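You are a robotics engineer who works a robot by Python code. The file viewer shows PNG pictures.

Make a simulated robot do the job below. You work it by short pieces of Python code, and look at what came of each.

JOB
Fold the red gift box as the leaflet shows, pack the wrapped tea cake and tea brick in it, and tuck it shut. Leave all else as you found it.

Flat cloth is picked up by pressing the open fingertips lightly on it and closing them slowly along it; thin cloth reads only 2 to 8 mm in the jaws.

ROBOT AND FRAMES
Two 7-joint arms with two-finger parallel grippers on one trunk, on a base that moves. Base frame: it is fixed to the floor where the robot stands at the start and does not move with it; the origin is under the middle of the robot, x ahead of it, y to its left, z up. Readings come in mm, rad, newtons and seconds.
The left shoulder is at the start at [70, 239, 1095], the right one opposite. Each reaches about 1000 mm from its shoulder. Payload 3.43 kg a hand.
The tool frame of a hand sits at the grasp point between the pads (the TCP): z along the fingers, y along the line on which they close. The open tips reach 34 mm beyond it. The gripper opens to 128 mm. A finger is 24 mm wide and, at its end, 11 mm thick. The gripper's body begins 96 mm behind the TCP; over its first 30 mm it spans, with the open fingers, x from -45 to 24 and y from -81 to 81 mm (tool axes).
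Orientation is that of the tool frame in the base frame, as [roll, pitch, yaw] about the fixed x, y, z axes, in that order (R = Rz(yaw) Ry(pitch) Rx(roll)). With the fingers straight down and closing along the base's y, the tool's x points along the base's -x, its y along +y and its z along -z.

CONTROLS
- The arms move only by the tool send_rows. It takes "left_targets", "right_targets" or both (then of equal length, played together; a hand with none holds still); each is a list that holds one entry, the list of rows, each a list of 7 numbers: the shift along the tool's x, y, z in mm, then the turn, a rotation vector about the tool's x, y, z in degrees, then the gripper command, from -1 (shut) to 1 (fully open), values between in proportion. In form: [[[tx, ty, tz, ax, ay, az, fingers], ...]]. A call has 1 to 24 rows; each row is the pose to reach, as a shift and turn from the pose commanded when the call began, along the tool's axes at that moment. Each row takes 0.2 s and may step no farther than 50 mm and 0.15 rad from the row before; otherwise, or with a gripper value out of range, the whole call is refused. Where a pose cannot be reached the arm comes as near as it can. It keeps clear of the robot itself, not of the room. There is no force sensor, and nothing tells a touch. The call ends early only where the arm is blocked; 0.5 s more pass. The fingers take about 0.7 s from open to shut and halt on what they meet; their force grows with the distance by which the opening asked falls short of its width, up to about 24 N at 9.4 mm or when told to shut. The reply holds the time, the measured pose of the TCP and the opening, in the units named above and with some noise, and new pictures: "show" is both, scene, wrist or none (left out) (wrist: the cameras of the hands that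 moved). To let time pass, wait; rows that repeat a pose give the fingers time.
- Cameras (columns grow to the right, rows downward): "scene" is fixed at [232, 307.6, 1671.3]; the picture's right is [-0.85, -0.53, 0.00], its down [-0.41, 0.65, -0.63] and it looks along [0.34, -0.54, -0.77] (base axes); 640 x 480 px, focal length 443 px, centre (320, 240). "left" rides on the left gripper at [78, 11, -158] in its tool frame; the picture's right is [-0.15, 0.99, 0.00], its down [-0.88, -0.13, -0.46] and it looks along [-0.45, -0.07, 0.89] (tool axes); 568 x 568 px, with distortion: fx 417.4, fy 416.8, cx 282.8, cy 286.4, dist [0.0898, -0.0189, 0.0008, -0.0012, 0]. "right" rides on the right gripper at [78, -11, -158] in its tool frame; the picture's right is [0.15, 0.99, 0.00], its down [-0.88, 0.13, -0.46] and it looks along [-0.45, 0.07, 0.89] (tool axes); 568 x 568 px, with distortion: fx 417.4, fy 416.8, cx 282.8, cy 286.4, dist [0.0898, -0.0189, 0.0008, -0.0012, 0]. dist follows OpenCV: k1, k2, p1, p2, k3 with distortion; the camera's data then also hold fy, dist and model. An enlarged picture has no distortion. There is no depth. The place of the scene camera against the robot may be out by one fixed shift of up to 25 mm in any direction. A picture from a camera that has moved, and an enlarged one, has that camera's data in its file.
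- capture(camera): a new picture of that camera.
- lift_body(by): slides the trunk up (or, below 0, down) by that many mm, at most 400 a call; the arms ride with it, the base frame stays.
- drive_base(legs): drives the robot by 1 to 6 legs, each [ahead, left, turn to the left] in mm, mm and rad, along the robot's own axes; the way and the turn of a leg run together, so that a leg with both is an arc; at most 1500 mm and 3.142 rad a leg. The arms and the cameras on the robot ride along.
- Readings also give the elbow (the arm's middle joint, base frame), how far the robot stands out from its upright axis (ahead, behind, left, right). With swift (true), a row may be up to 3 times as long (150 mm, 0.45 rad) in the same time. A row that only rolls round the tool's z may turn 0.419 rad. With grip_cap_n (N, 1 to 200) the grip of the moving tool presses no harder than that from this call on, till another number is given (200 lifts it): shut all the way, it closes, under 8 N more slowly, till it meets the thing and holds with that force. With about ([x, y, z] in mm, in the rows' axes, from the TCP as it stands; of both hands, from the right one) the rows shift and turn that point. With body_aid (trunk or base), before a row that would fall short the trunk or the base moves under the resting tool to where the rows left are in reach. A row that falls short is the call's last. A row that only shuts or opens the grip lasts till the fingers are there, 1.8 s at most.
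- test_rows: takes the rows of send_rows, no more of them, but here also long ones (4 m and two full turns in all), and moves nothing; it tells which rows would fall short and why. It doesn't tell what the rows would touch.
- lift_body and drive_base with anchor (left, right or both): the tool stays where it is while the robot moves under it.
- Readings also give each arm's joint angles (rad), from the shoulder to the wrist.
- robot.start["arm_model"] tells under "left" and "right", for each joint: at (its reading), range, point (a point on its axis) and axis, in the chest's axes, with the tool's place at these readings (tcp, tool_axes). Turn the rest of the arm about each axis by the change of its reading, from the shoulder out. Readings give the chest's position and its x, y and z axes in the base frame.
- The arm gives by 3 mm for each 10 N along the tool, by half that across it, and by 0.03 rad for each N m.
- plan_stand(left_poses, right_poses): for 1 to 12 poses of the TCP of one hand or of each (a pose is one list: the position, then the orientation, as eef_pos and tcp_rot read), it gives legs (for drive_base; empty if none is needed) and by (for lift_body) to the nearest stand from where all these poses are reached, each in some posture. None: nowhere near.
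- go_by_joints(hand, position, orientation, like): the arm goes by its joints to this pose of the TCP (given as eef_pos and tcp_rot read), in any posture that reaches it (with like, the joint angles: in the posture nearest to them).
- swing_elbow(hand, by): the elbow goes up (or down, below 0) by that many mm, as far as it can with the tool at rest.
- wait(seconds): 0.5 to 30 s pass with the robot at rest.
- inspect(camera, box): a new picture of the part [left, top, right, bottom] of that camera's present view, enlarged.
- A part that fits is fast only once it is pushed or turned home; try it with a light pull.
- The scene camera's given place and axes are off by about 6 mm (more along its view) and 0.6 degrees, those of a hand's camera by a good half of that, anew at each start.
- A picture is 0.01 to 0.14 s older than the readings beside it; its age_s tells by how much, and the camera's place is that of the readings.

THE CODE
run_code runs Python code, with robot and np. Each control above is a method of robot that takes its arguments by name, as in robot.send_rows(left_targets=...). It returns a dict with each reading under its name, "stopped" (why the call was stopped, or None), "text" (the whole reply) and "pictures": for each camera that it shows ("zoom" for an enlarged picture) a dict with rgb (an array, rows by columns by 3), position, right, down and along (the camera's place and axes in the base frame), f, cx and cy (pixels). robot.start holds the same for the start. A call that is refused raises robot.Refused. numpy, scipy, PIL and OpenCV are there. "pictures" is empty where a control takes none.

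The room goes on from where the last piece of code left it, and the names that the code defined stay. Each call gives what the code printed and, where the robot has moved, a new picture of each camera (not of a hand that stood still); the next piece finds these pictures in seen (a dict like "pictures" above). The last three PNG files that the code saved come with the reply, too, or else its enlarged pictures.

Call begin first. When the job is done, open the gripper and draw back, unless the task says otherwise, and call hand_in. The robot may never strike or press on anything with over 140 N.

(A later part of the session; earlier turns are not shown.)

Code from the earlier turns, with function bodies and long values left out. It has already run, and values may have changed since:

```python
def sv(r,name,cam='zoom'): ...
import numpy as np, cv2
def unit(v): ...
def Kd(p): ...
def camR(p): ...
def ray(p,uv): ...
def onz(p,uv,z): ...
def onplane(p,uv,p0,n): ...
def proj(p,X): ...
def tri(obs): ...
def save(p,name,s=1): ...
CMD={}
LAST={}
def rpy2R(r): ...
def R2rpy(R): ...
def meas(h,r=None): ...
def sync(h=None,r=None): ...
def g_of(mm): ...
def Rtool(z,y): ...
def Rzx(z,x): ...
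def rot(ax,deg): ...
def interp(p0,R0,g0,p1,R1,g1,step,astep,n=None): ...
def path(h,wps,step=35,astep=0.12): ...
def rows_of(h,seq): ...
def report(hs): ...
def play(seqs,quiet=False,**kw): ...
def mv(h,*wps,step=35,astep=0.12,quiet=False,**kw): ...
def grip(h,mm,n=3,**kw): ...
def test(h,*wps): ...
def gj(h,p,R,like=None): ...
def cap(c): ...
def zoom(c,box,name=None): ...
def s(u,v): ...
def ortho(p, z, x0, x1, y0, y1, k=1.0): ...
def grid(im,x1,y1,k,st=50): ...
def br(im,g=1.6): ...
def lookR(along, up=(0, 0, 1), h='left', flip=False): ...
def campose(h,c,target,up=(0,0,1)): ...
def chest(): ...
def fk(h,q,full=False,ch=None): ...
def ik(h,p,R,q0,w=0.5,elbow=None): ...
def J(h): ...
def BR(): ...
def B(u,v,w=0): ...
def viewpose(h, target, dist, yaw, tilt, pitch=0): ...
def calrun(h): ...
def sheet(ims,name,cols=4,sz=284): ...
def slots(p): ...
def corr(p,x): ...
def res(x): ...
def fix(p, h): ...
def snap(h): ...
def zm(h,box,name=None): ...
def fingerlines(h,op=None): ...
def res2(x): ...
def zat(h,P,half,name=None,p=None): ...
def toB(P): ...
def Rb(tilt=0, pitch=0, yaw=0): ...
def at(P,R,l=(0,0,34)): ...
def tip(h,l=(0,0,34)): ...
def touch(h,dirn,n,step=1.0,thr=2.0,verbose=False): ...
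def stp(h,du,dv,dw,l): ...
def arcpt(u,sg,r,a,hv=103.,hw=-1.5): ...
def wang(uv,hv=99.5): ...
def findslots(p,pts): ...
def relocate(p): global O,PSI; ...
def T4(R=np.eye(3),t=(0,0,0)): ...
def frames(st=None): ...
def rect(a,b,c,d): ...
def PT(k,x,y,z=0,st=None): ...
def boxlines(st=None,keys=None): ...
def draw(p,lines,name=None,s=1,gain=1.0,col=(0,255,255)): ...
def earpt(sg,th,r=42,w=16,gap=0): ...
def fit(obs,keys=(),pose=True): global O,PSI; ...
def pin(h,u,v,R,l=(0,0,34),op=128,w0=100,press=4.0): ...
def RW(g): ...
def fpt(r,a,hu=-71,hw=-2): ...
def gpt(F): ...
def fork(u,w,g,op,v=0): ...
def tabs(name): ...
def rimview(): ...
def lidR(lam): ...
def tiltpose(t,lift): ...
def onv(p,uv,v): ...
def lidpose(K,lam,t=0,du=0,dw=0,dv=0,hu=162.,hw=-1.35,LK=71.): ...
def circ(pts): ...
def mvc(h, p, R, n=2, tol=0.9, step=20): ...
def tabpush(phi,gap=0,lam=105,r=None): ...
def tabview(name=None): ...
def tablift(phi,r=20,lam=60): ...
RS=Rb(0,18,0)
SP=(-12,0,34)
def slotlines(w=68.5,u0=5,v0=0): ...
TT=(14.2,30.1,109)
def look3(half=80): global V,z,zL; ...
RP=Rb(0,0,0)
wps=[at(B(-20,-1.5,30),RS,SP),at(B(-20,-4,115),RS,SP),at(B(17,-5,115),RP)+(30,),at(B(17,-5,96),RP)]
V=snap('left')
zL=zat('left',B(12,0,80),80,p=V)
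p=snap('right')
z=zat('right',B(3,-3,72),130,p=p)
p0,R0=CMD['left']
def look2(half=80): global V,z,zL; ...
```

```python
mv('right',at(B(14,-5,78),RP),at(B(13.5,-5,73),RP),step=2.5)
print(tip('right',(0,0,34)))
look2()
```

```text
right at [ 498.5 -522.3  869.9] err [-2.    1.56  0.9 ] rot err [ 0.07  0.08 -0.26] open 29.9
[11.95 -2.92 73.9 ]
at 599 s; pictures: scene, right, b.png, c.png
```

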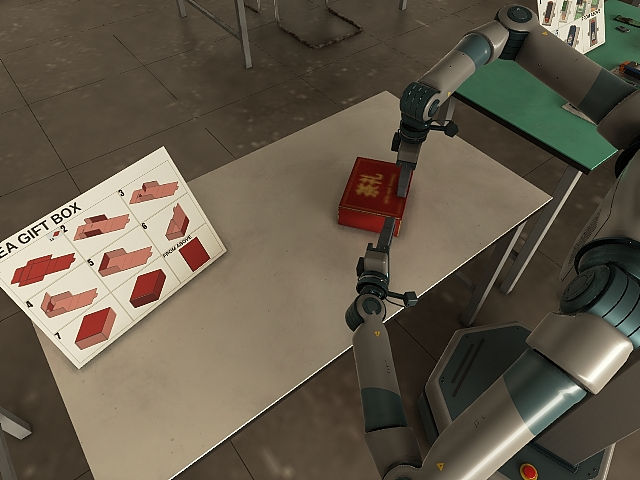

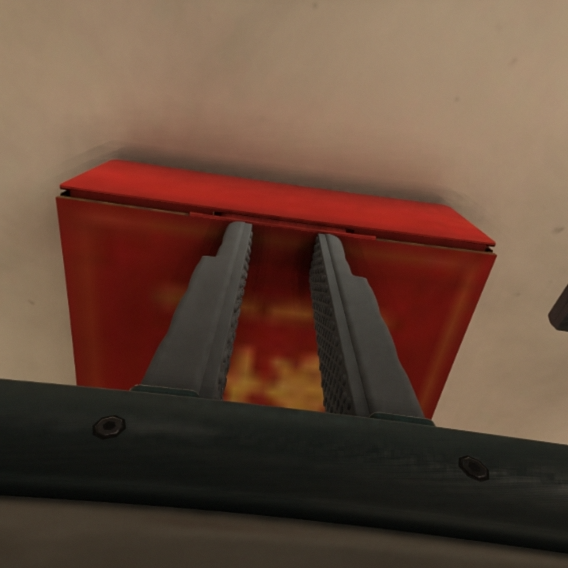

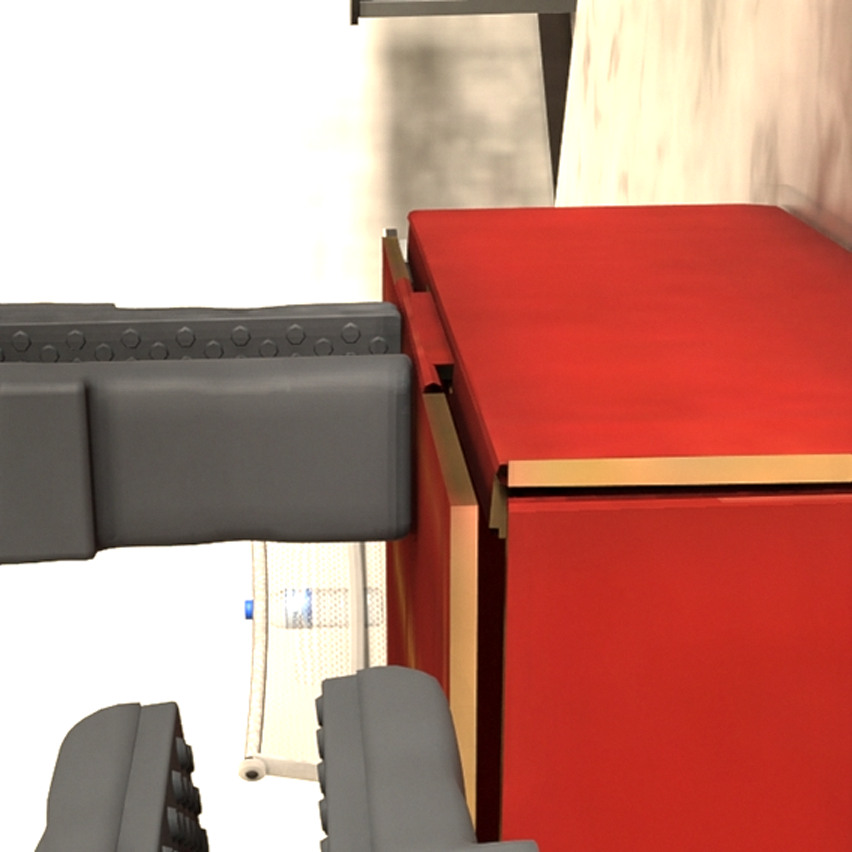

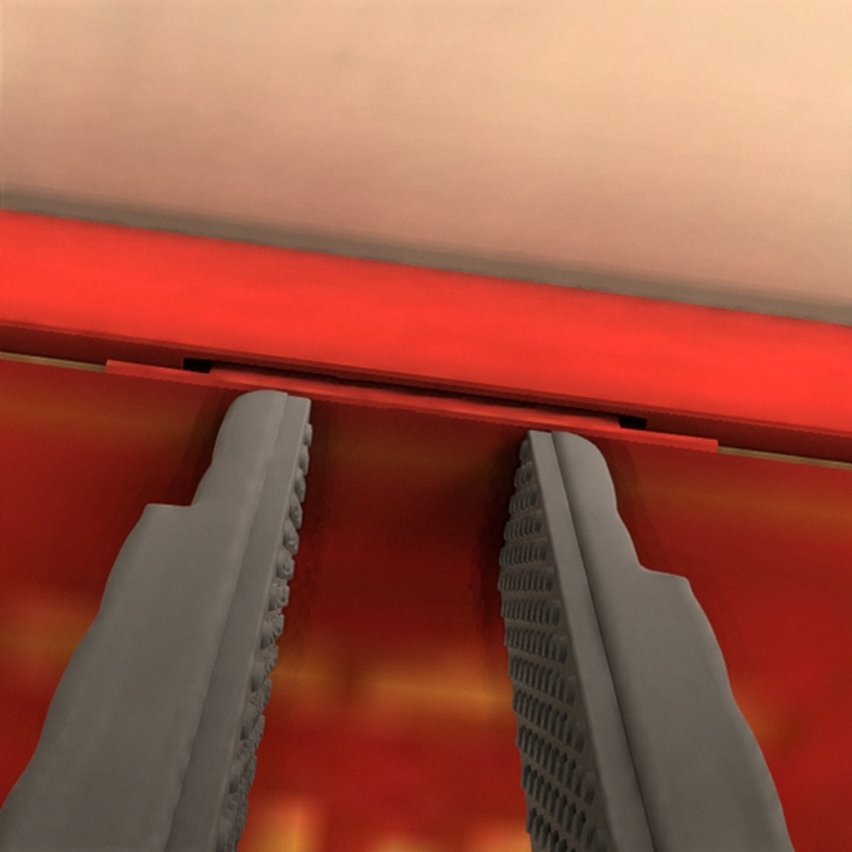

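```python
mv('right',at(B(13.5,-5,68.5),RP),step=1.5)
print(tip('right',(0,0,34)))
look2()
```

```text
right at [ 500.7 -522.6  866.9] err [0.2  1.26 2.4 ] rot err [ 0.13  0.09 -0.26] open 29.9
[13.99 -3.75 70.9 ]
at 600 s; pictures: scene, b.png, c.png
```

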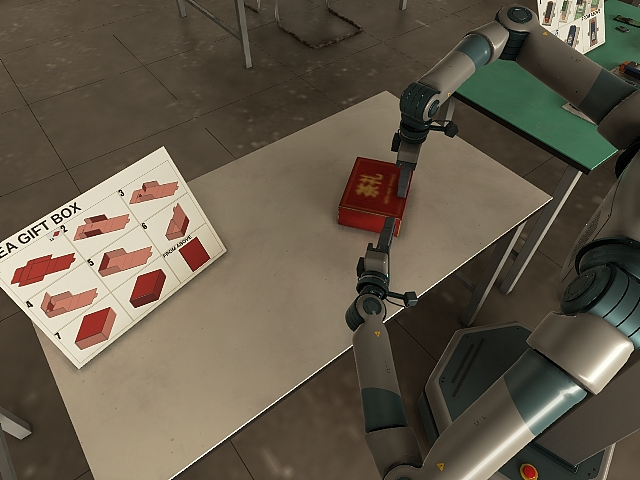

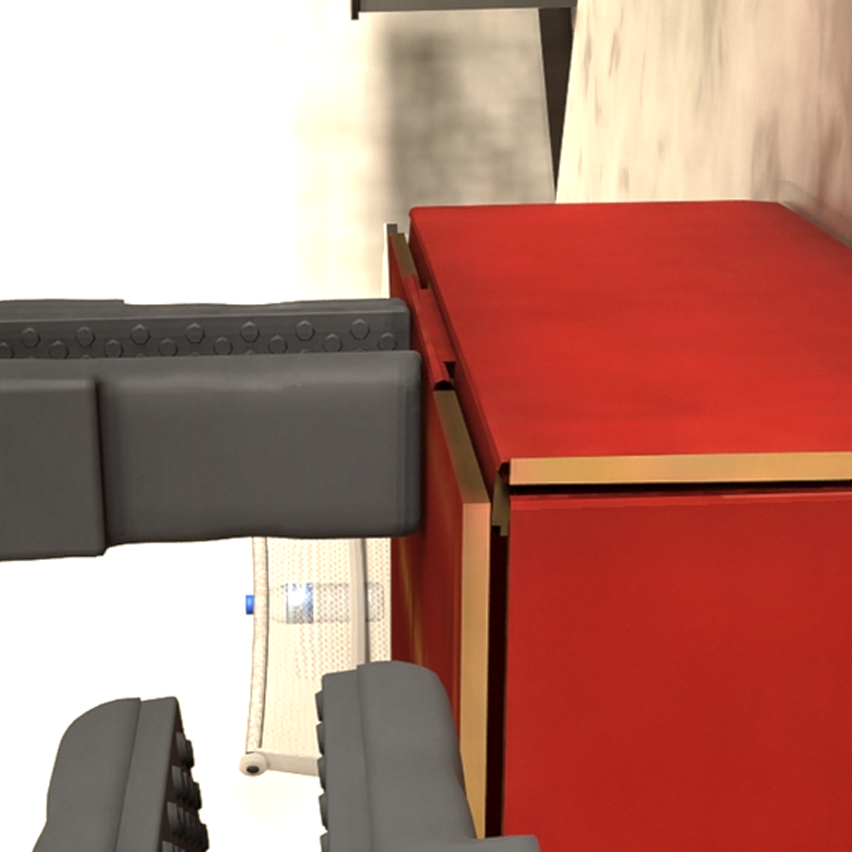

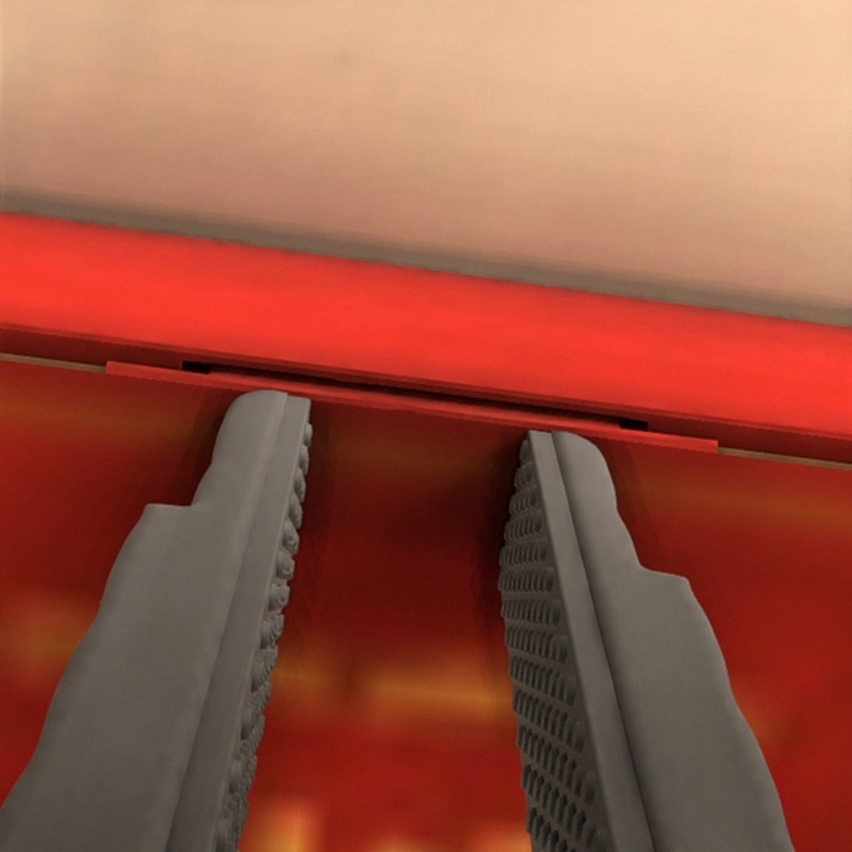

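```python
mv('right',at(B(13.5,-5,76),RP),step=2)
mv('right',at(B(5,-5,120),RP),step=12)
robot.wait(seconds=5)
look2(70)
zoom('scene',[310,140,430,250],'a.png')
```

```text
right at [ 499.9 -522.4  871.1] err [-0.6   1.46 -0.9 ] rot err [ 0.06  0.13 -0.26] open 29.9
right at [ 490.7 -524.9  916.7] err [-1.59  1.18  0.7 ] rot err [ 0.13  0.09 -0.26] open 29.9
at 607 s; pictures: scene, right, b.png, c.png, a.png
```

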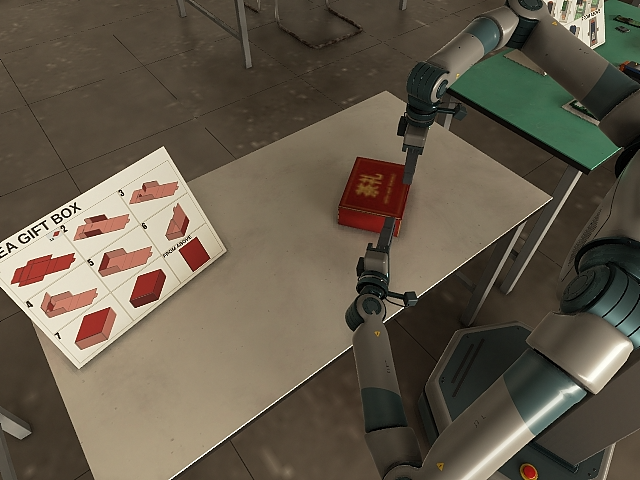

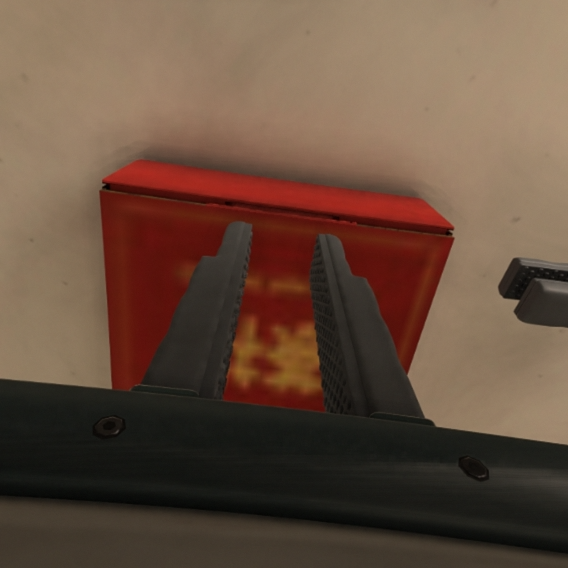

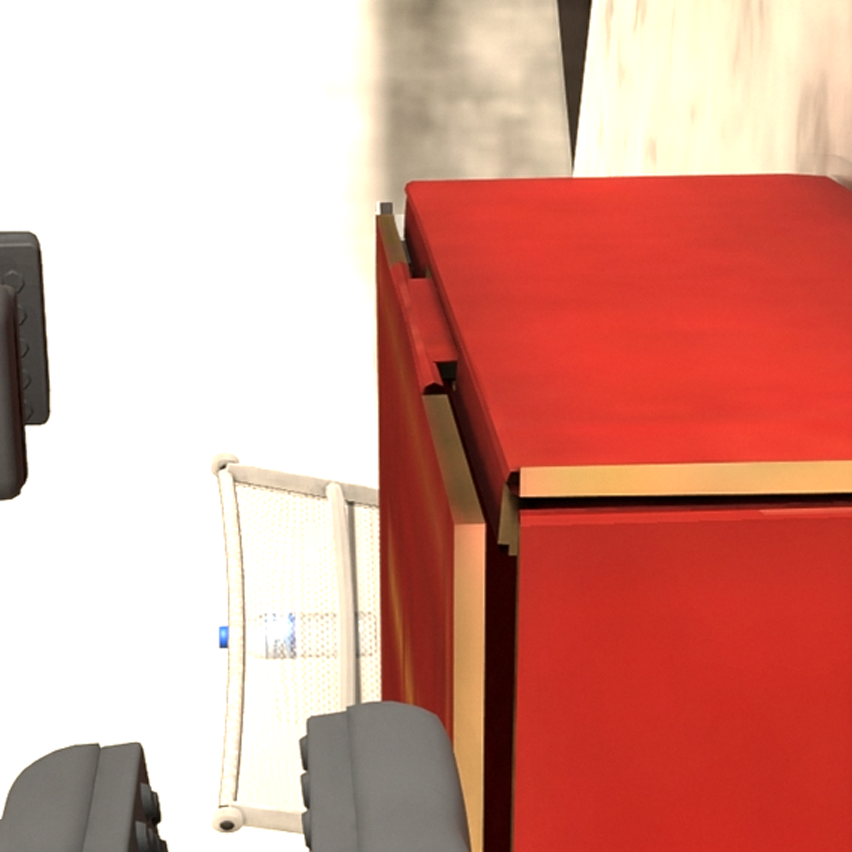

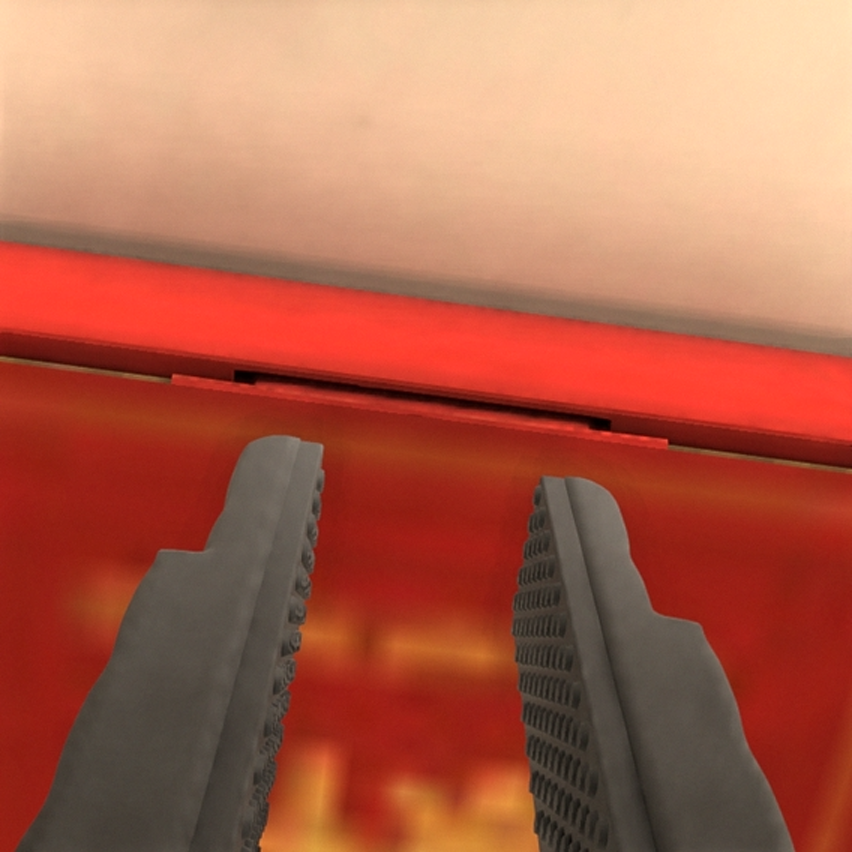

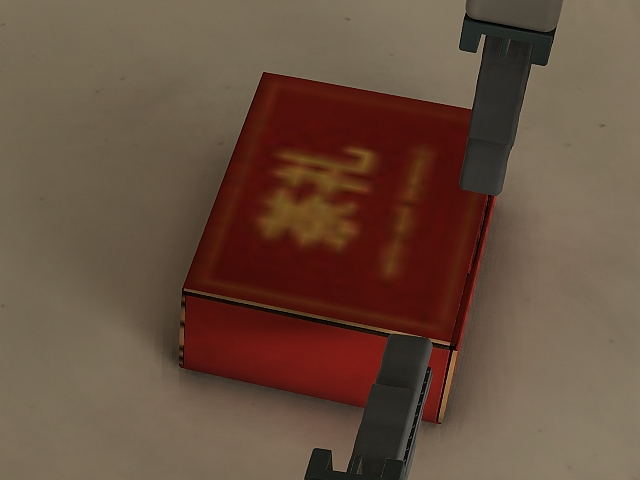

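```python
V=snap('left'); uv=proj(V,B(8,60,68))[0]
bx=[uv[0]-47,uv[1]-47,uv[0]+47,uv[1]+47]
z1=zm('left',bx,None)
robot.wait(seconds=25)
z2=zm('left',bx,None)
from PIL import Image
im=np.hstack([z1['rgb'],z2['rgb']]).astype(float)*1.4
Image.fromarray(np.clip(im,0,255).astype(np.uint8)).save('a.png')
```

```text
at 632 s; pictures: scene, a.png
```

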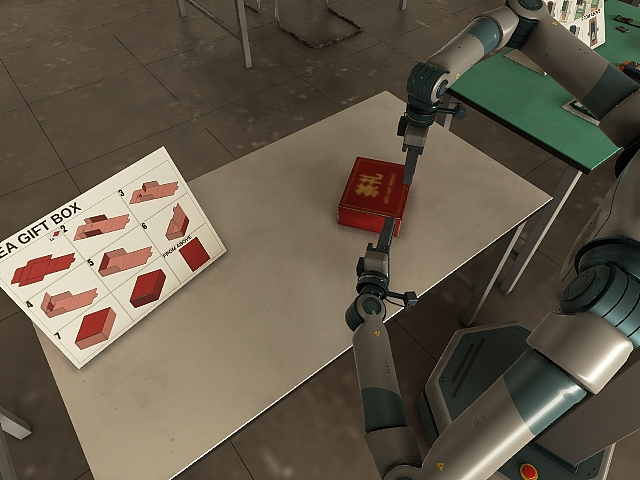

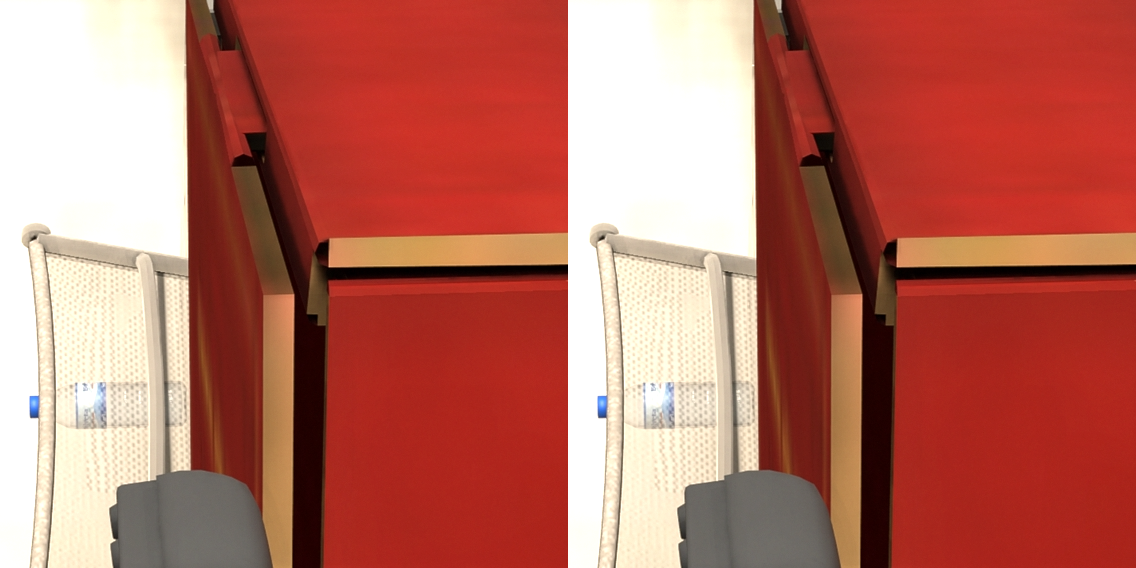

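```python
mv('right',at(B(12,-5,78),RP),step=12)
mv('right',at(B(12,-5,66),RP),step=2)
print(tip('right',(0,0,34)))
z3=zm('left',bx,None)
robot.wait(seconds=1)
mv('right',at(B(12,-5,77),RP),step=2)
mv('right',at(B(5,-5,125),RP),step=12)
robot.wait(seconds=3)
z4=zm('left',bx,None)
im=np.hstack([z3['rgb'],z4['rgb']]).astype(float)*1.4
Image.fromarray(np.clip(im,0,255).astype(np.uint8)).save('a.png')
```

```text
right at [ 498.2 -521.5  872.8] err [-0.85  2.75 -1.2 ] rot err [ 0.06  0.13 -0.26] open 29.9
right at [ 497.3 -522.1  867.3] err [-1.75  2.15  5.3 ] rot err [ 0.13  0.09 -0.26] open 29.9
[10.84 -2.38 71.3 ]
right at [ 497.7 -523.1  872.8] err [-1.35  1.15 -0.2 ] rot err [ 0.11  0.15 -0.26] open 29.9
right at [ 491.8 -524.5  922.6] err [-0.49  1.58  1.6 ] rot err [ 0.13  0.09 -0.26] open 29.9
at 642 s; pictures: scene, right, a.png
```

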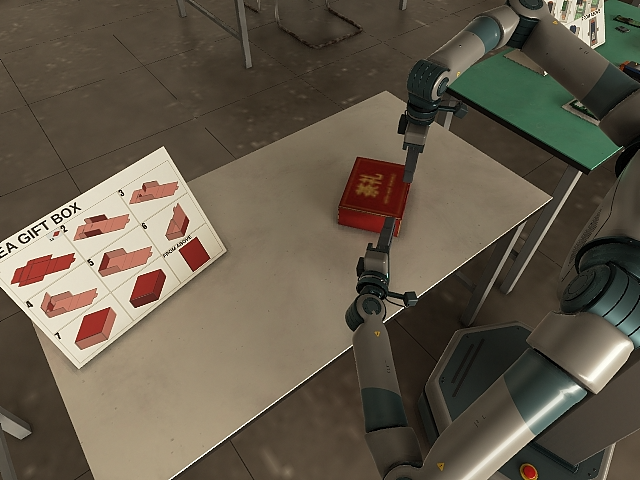

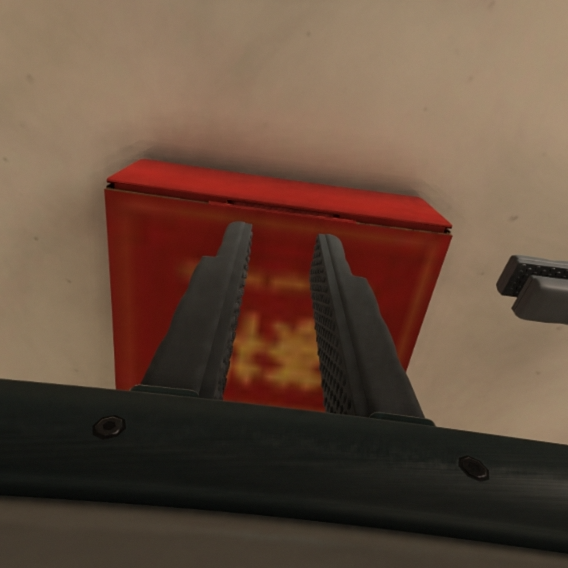

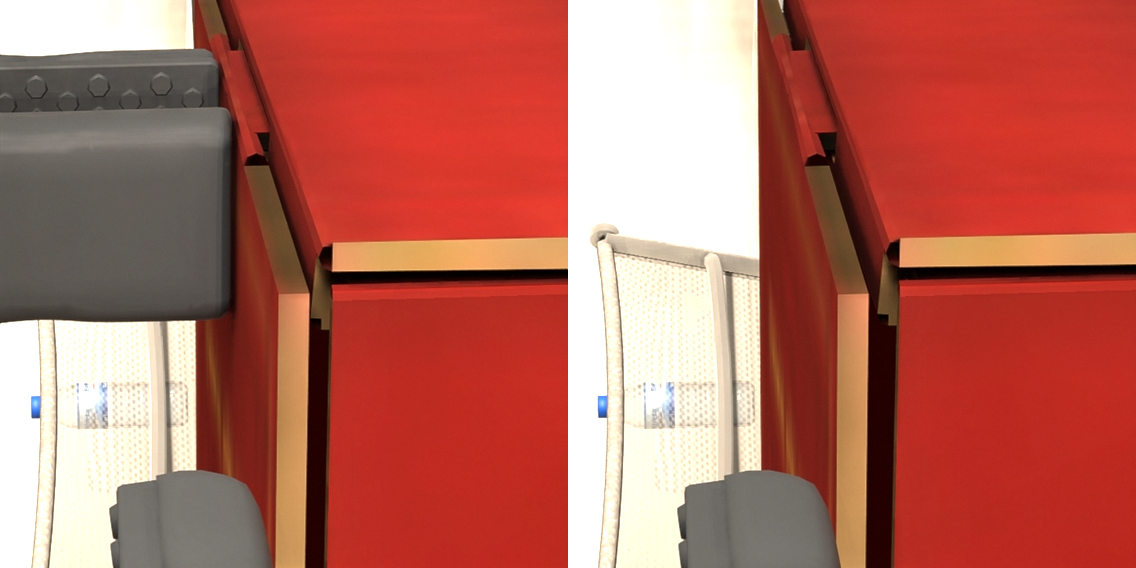

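```python
p0,R0=CMD['left']
wl=[(p0+BR()@[0,20,40],R0),(p0+BR()@[0,70,170],R0@rot([0,0,1],25) if False else R0,100)]
print(test('left',*wl))
mv('left',*wl,step=30)
wr=[at(B(20,-60,200),Rb(10,0,-30))+(100,),at(B(70,-170,170),Rb(35,0,-90))]
print(test('right',*wr))
print(J('left'),LAST['r'].get('left_elbow'))
```

```text
every row is in reach
left at [ 441.  -287.4 1023.1] err [-1.38  1.99 -1.31] rot err [-0.23  0.23 -0.24] open 100.4
every row is in reach
[ 0.47  1.25 -0.43  2.31 -0.68  0.46 -2.47] [151.2, 179.7, 953.6]
at 644 s; pictures: scene, left
```

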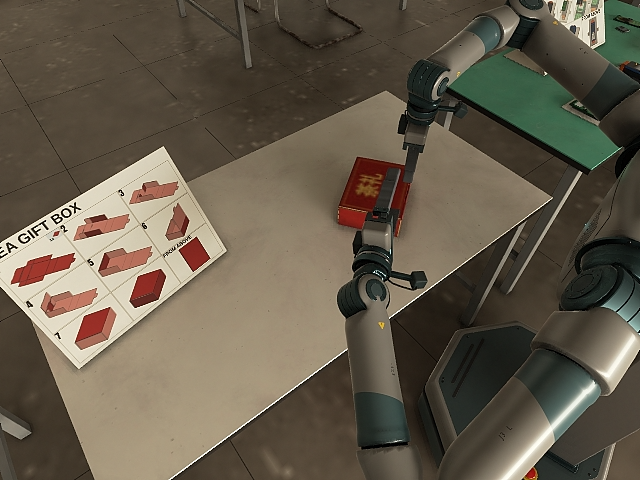

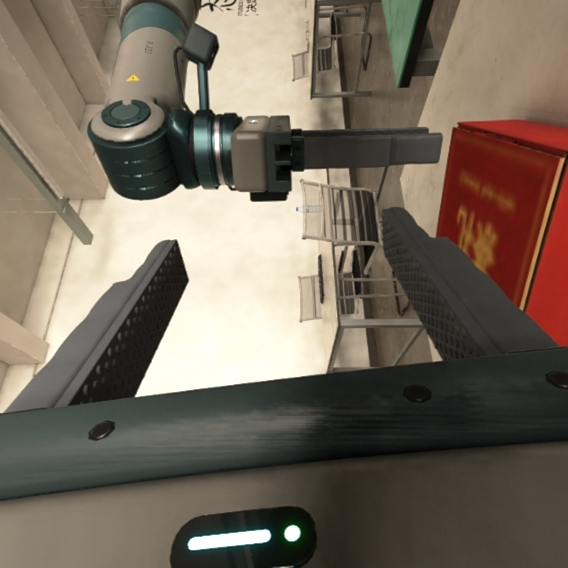

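```python
wr=[at(B(15,-30,185),Rb(5,0,0))+(110,),at(B(50,-160,150),Rb(42,0,0))]
print(test('right',*wr))
mv('right',*wr,step=30,astep=0.12)
p=snap('right'); draw(p,[],'a.png',1.5,1.5)
zoom('scene',[310,140,430,250],'b.png')
```

```text
every row is in reach
right at [ 580.6 -684.9  935.4] err [-1.68  0.94 -1.87] rot err [0.07 0.08 0.03] open 109.8
at 646 s; pictures: scene, right, a.png, b.png
```

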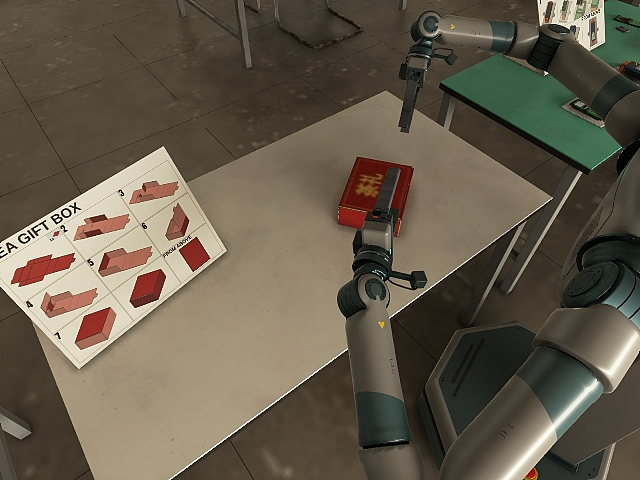

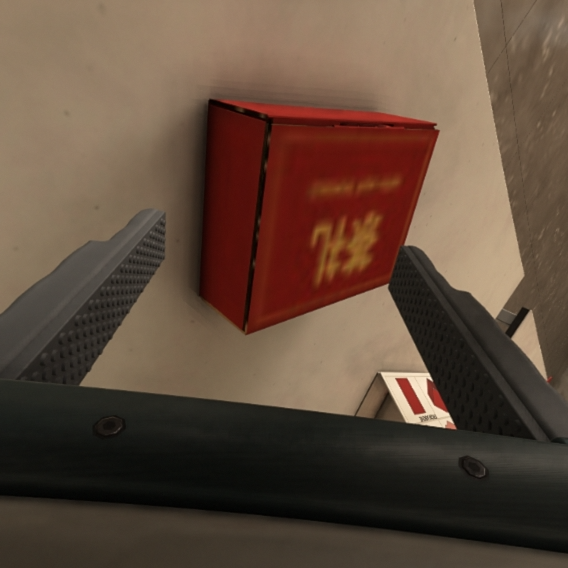

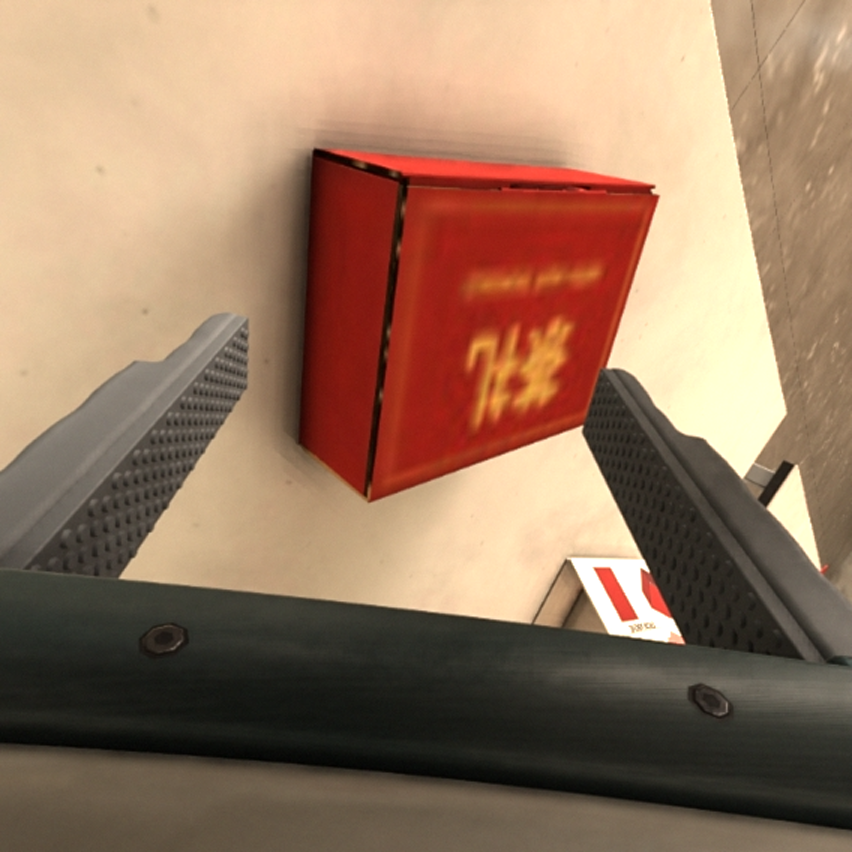

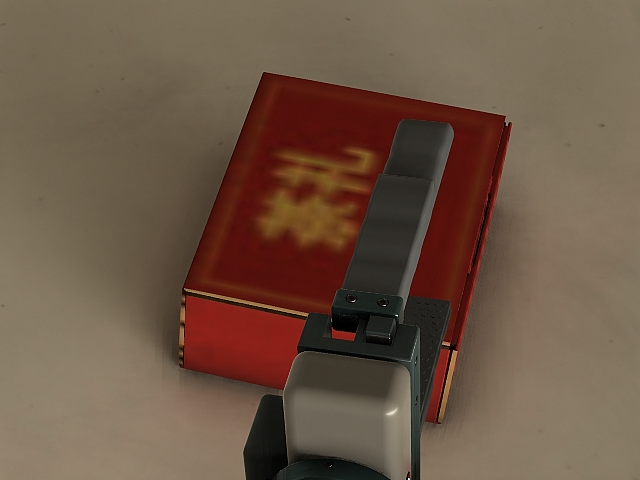

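```python
mv('right',at(B(30,-190,260),Rb(25,0,0))+(128,),step=30,astep=0.12)
p0,R0=CMD['left']
wl=[(p0+np.array([40,90,30]),R0,128)]
t=test('left',*wl); print(t)
mv('left',*wl,step=30)
robot.wait(seconds=3)
a=robot.start['pictures']['scene']['rgb']; b=robot.capture(camera='scene')['pictures']['scene']['rgb']
Image.fromarray(np.hstack([a,b])).save('a.png')
zoom('scene',[310,140,430,250],'b.png')
```

```text
right at [ 568.2 -710.1 1052.9] err [-0.45  1.84  0.09] rot err [ 0.14 -0.26 -0.26] open 127.4
every row is in reach
left at [ 482.5 -195.1 1054.6] err [0.12 4.29 0.19] rot err [-0.    0.05 -0.26] open 127.7
at 652 s; pictures: scene, right, left, a.png, b.png
```

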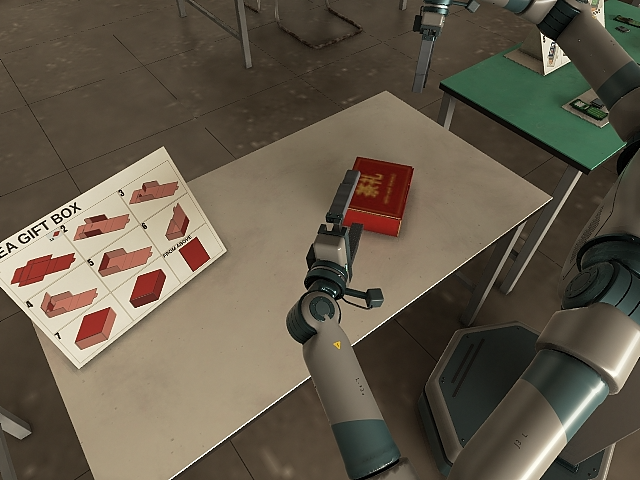

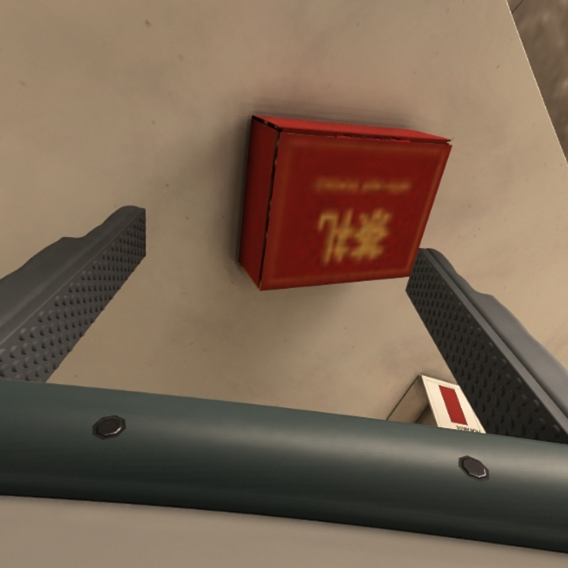

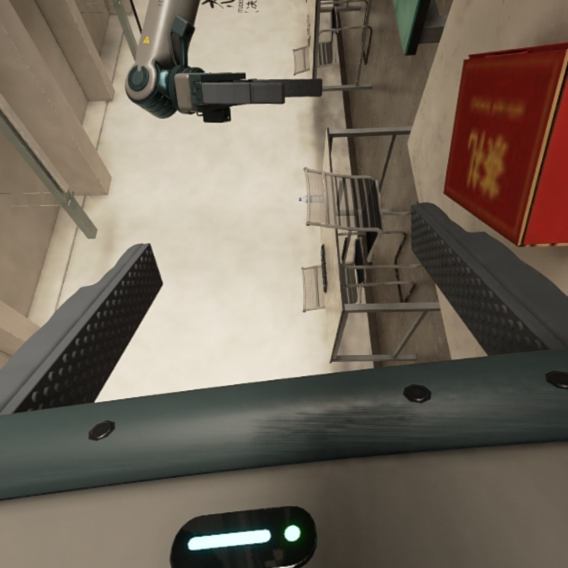

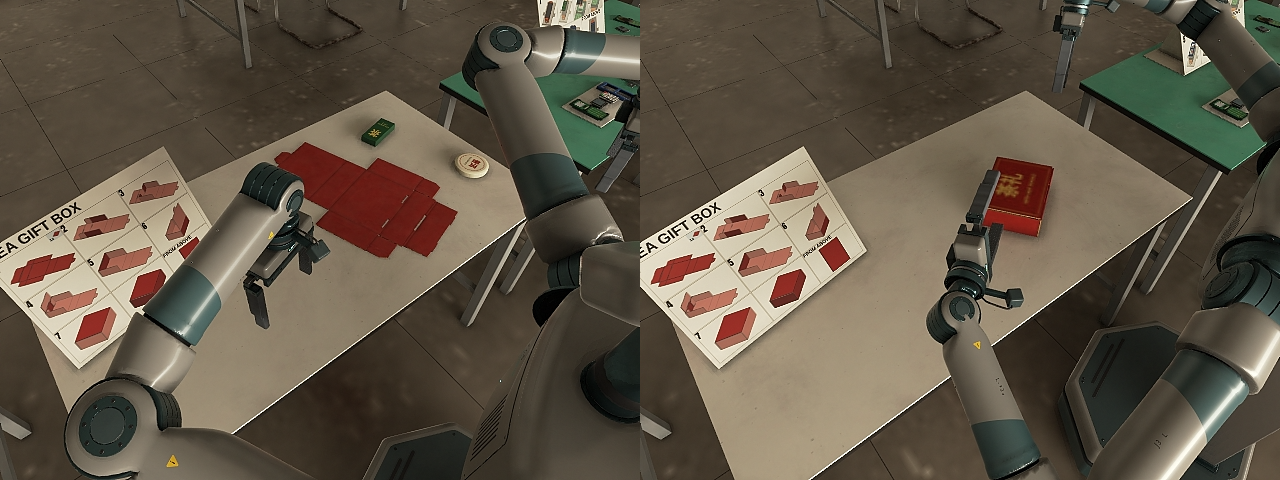

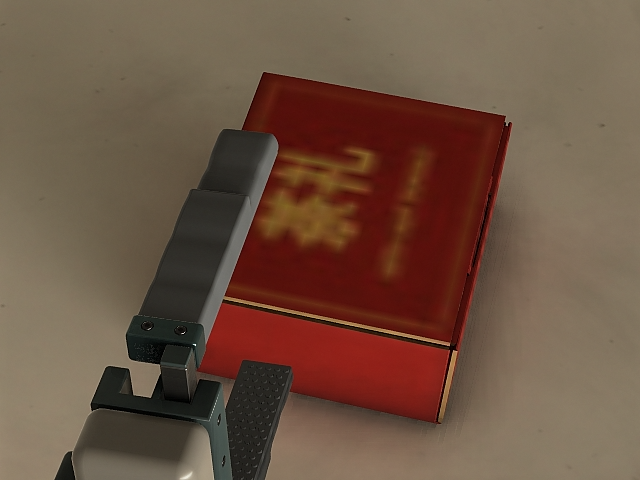

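Request:
hand_in()

```text
Handed in.
```

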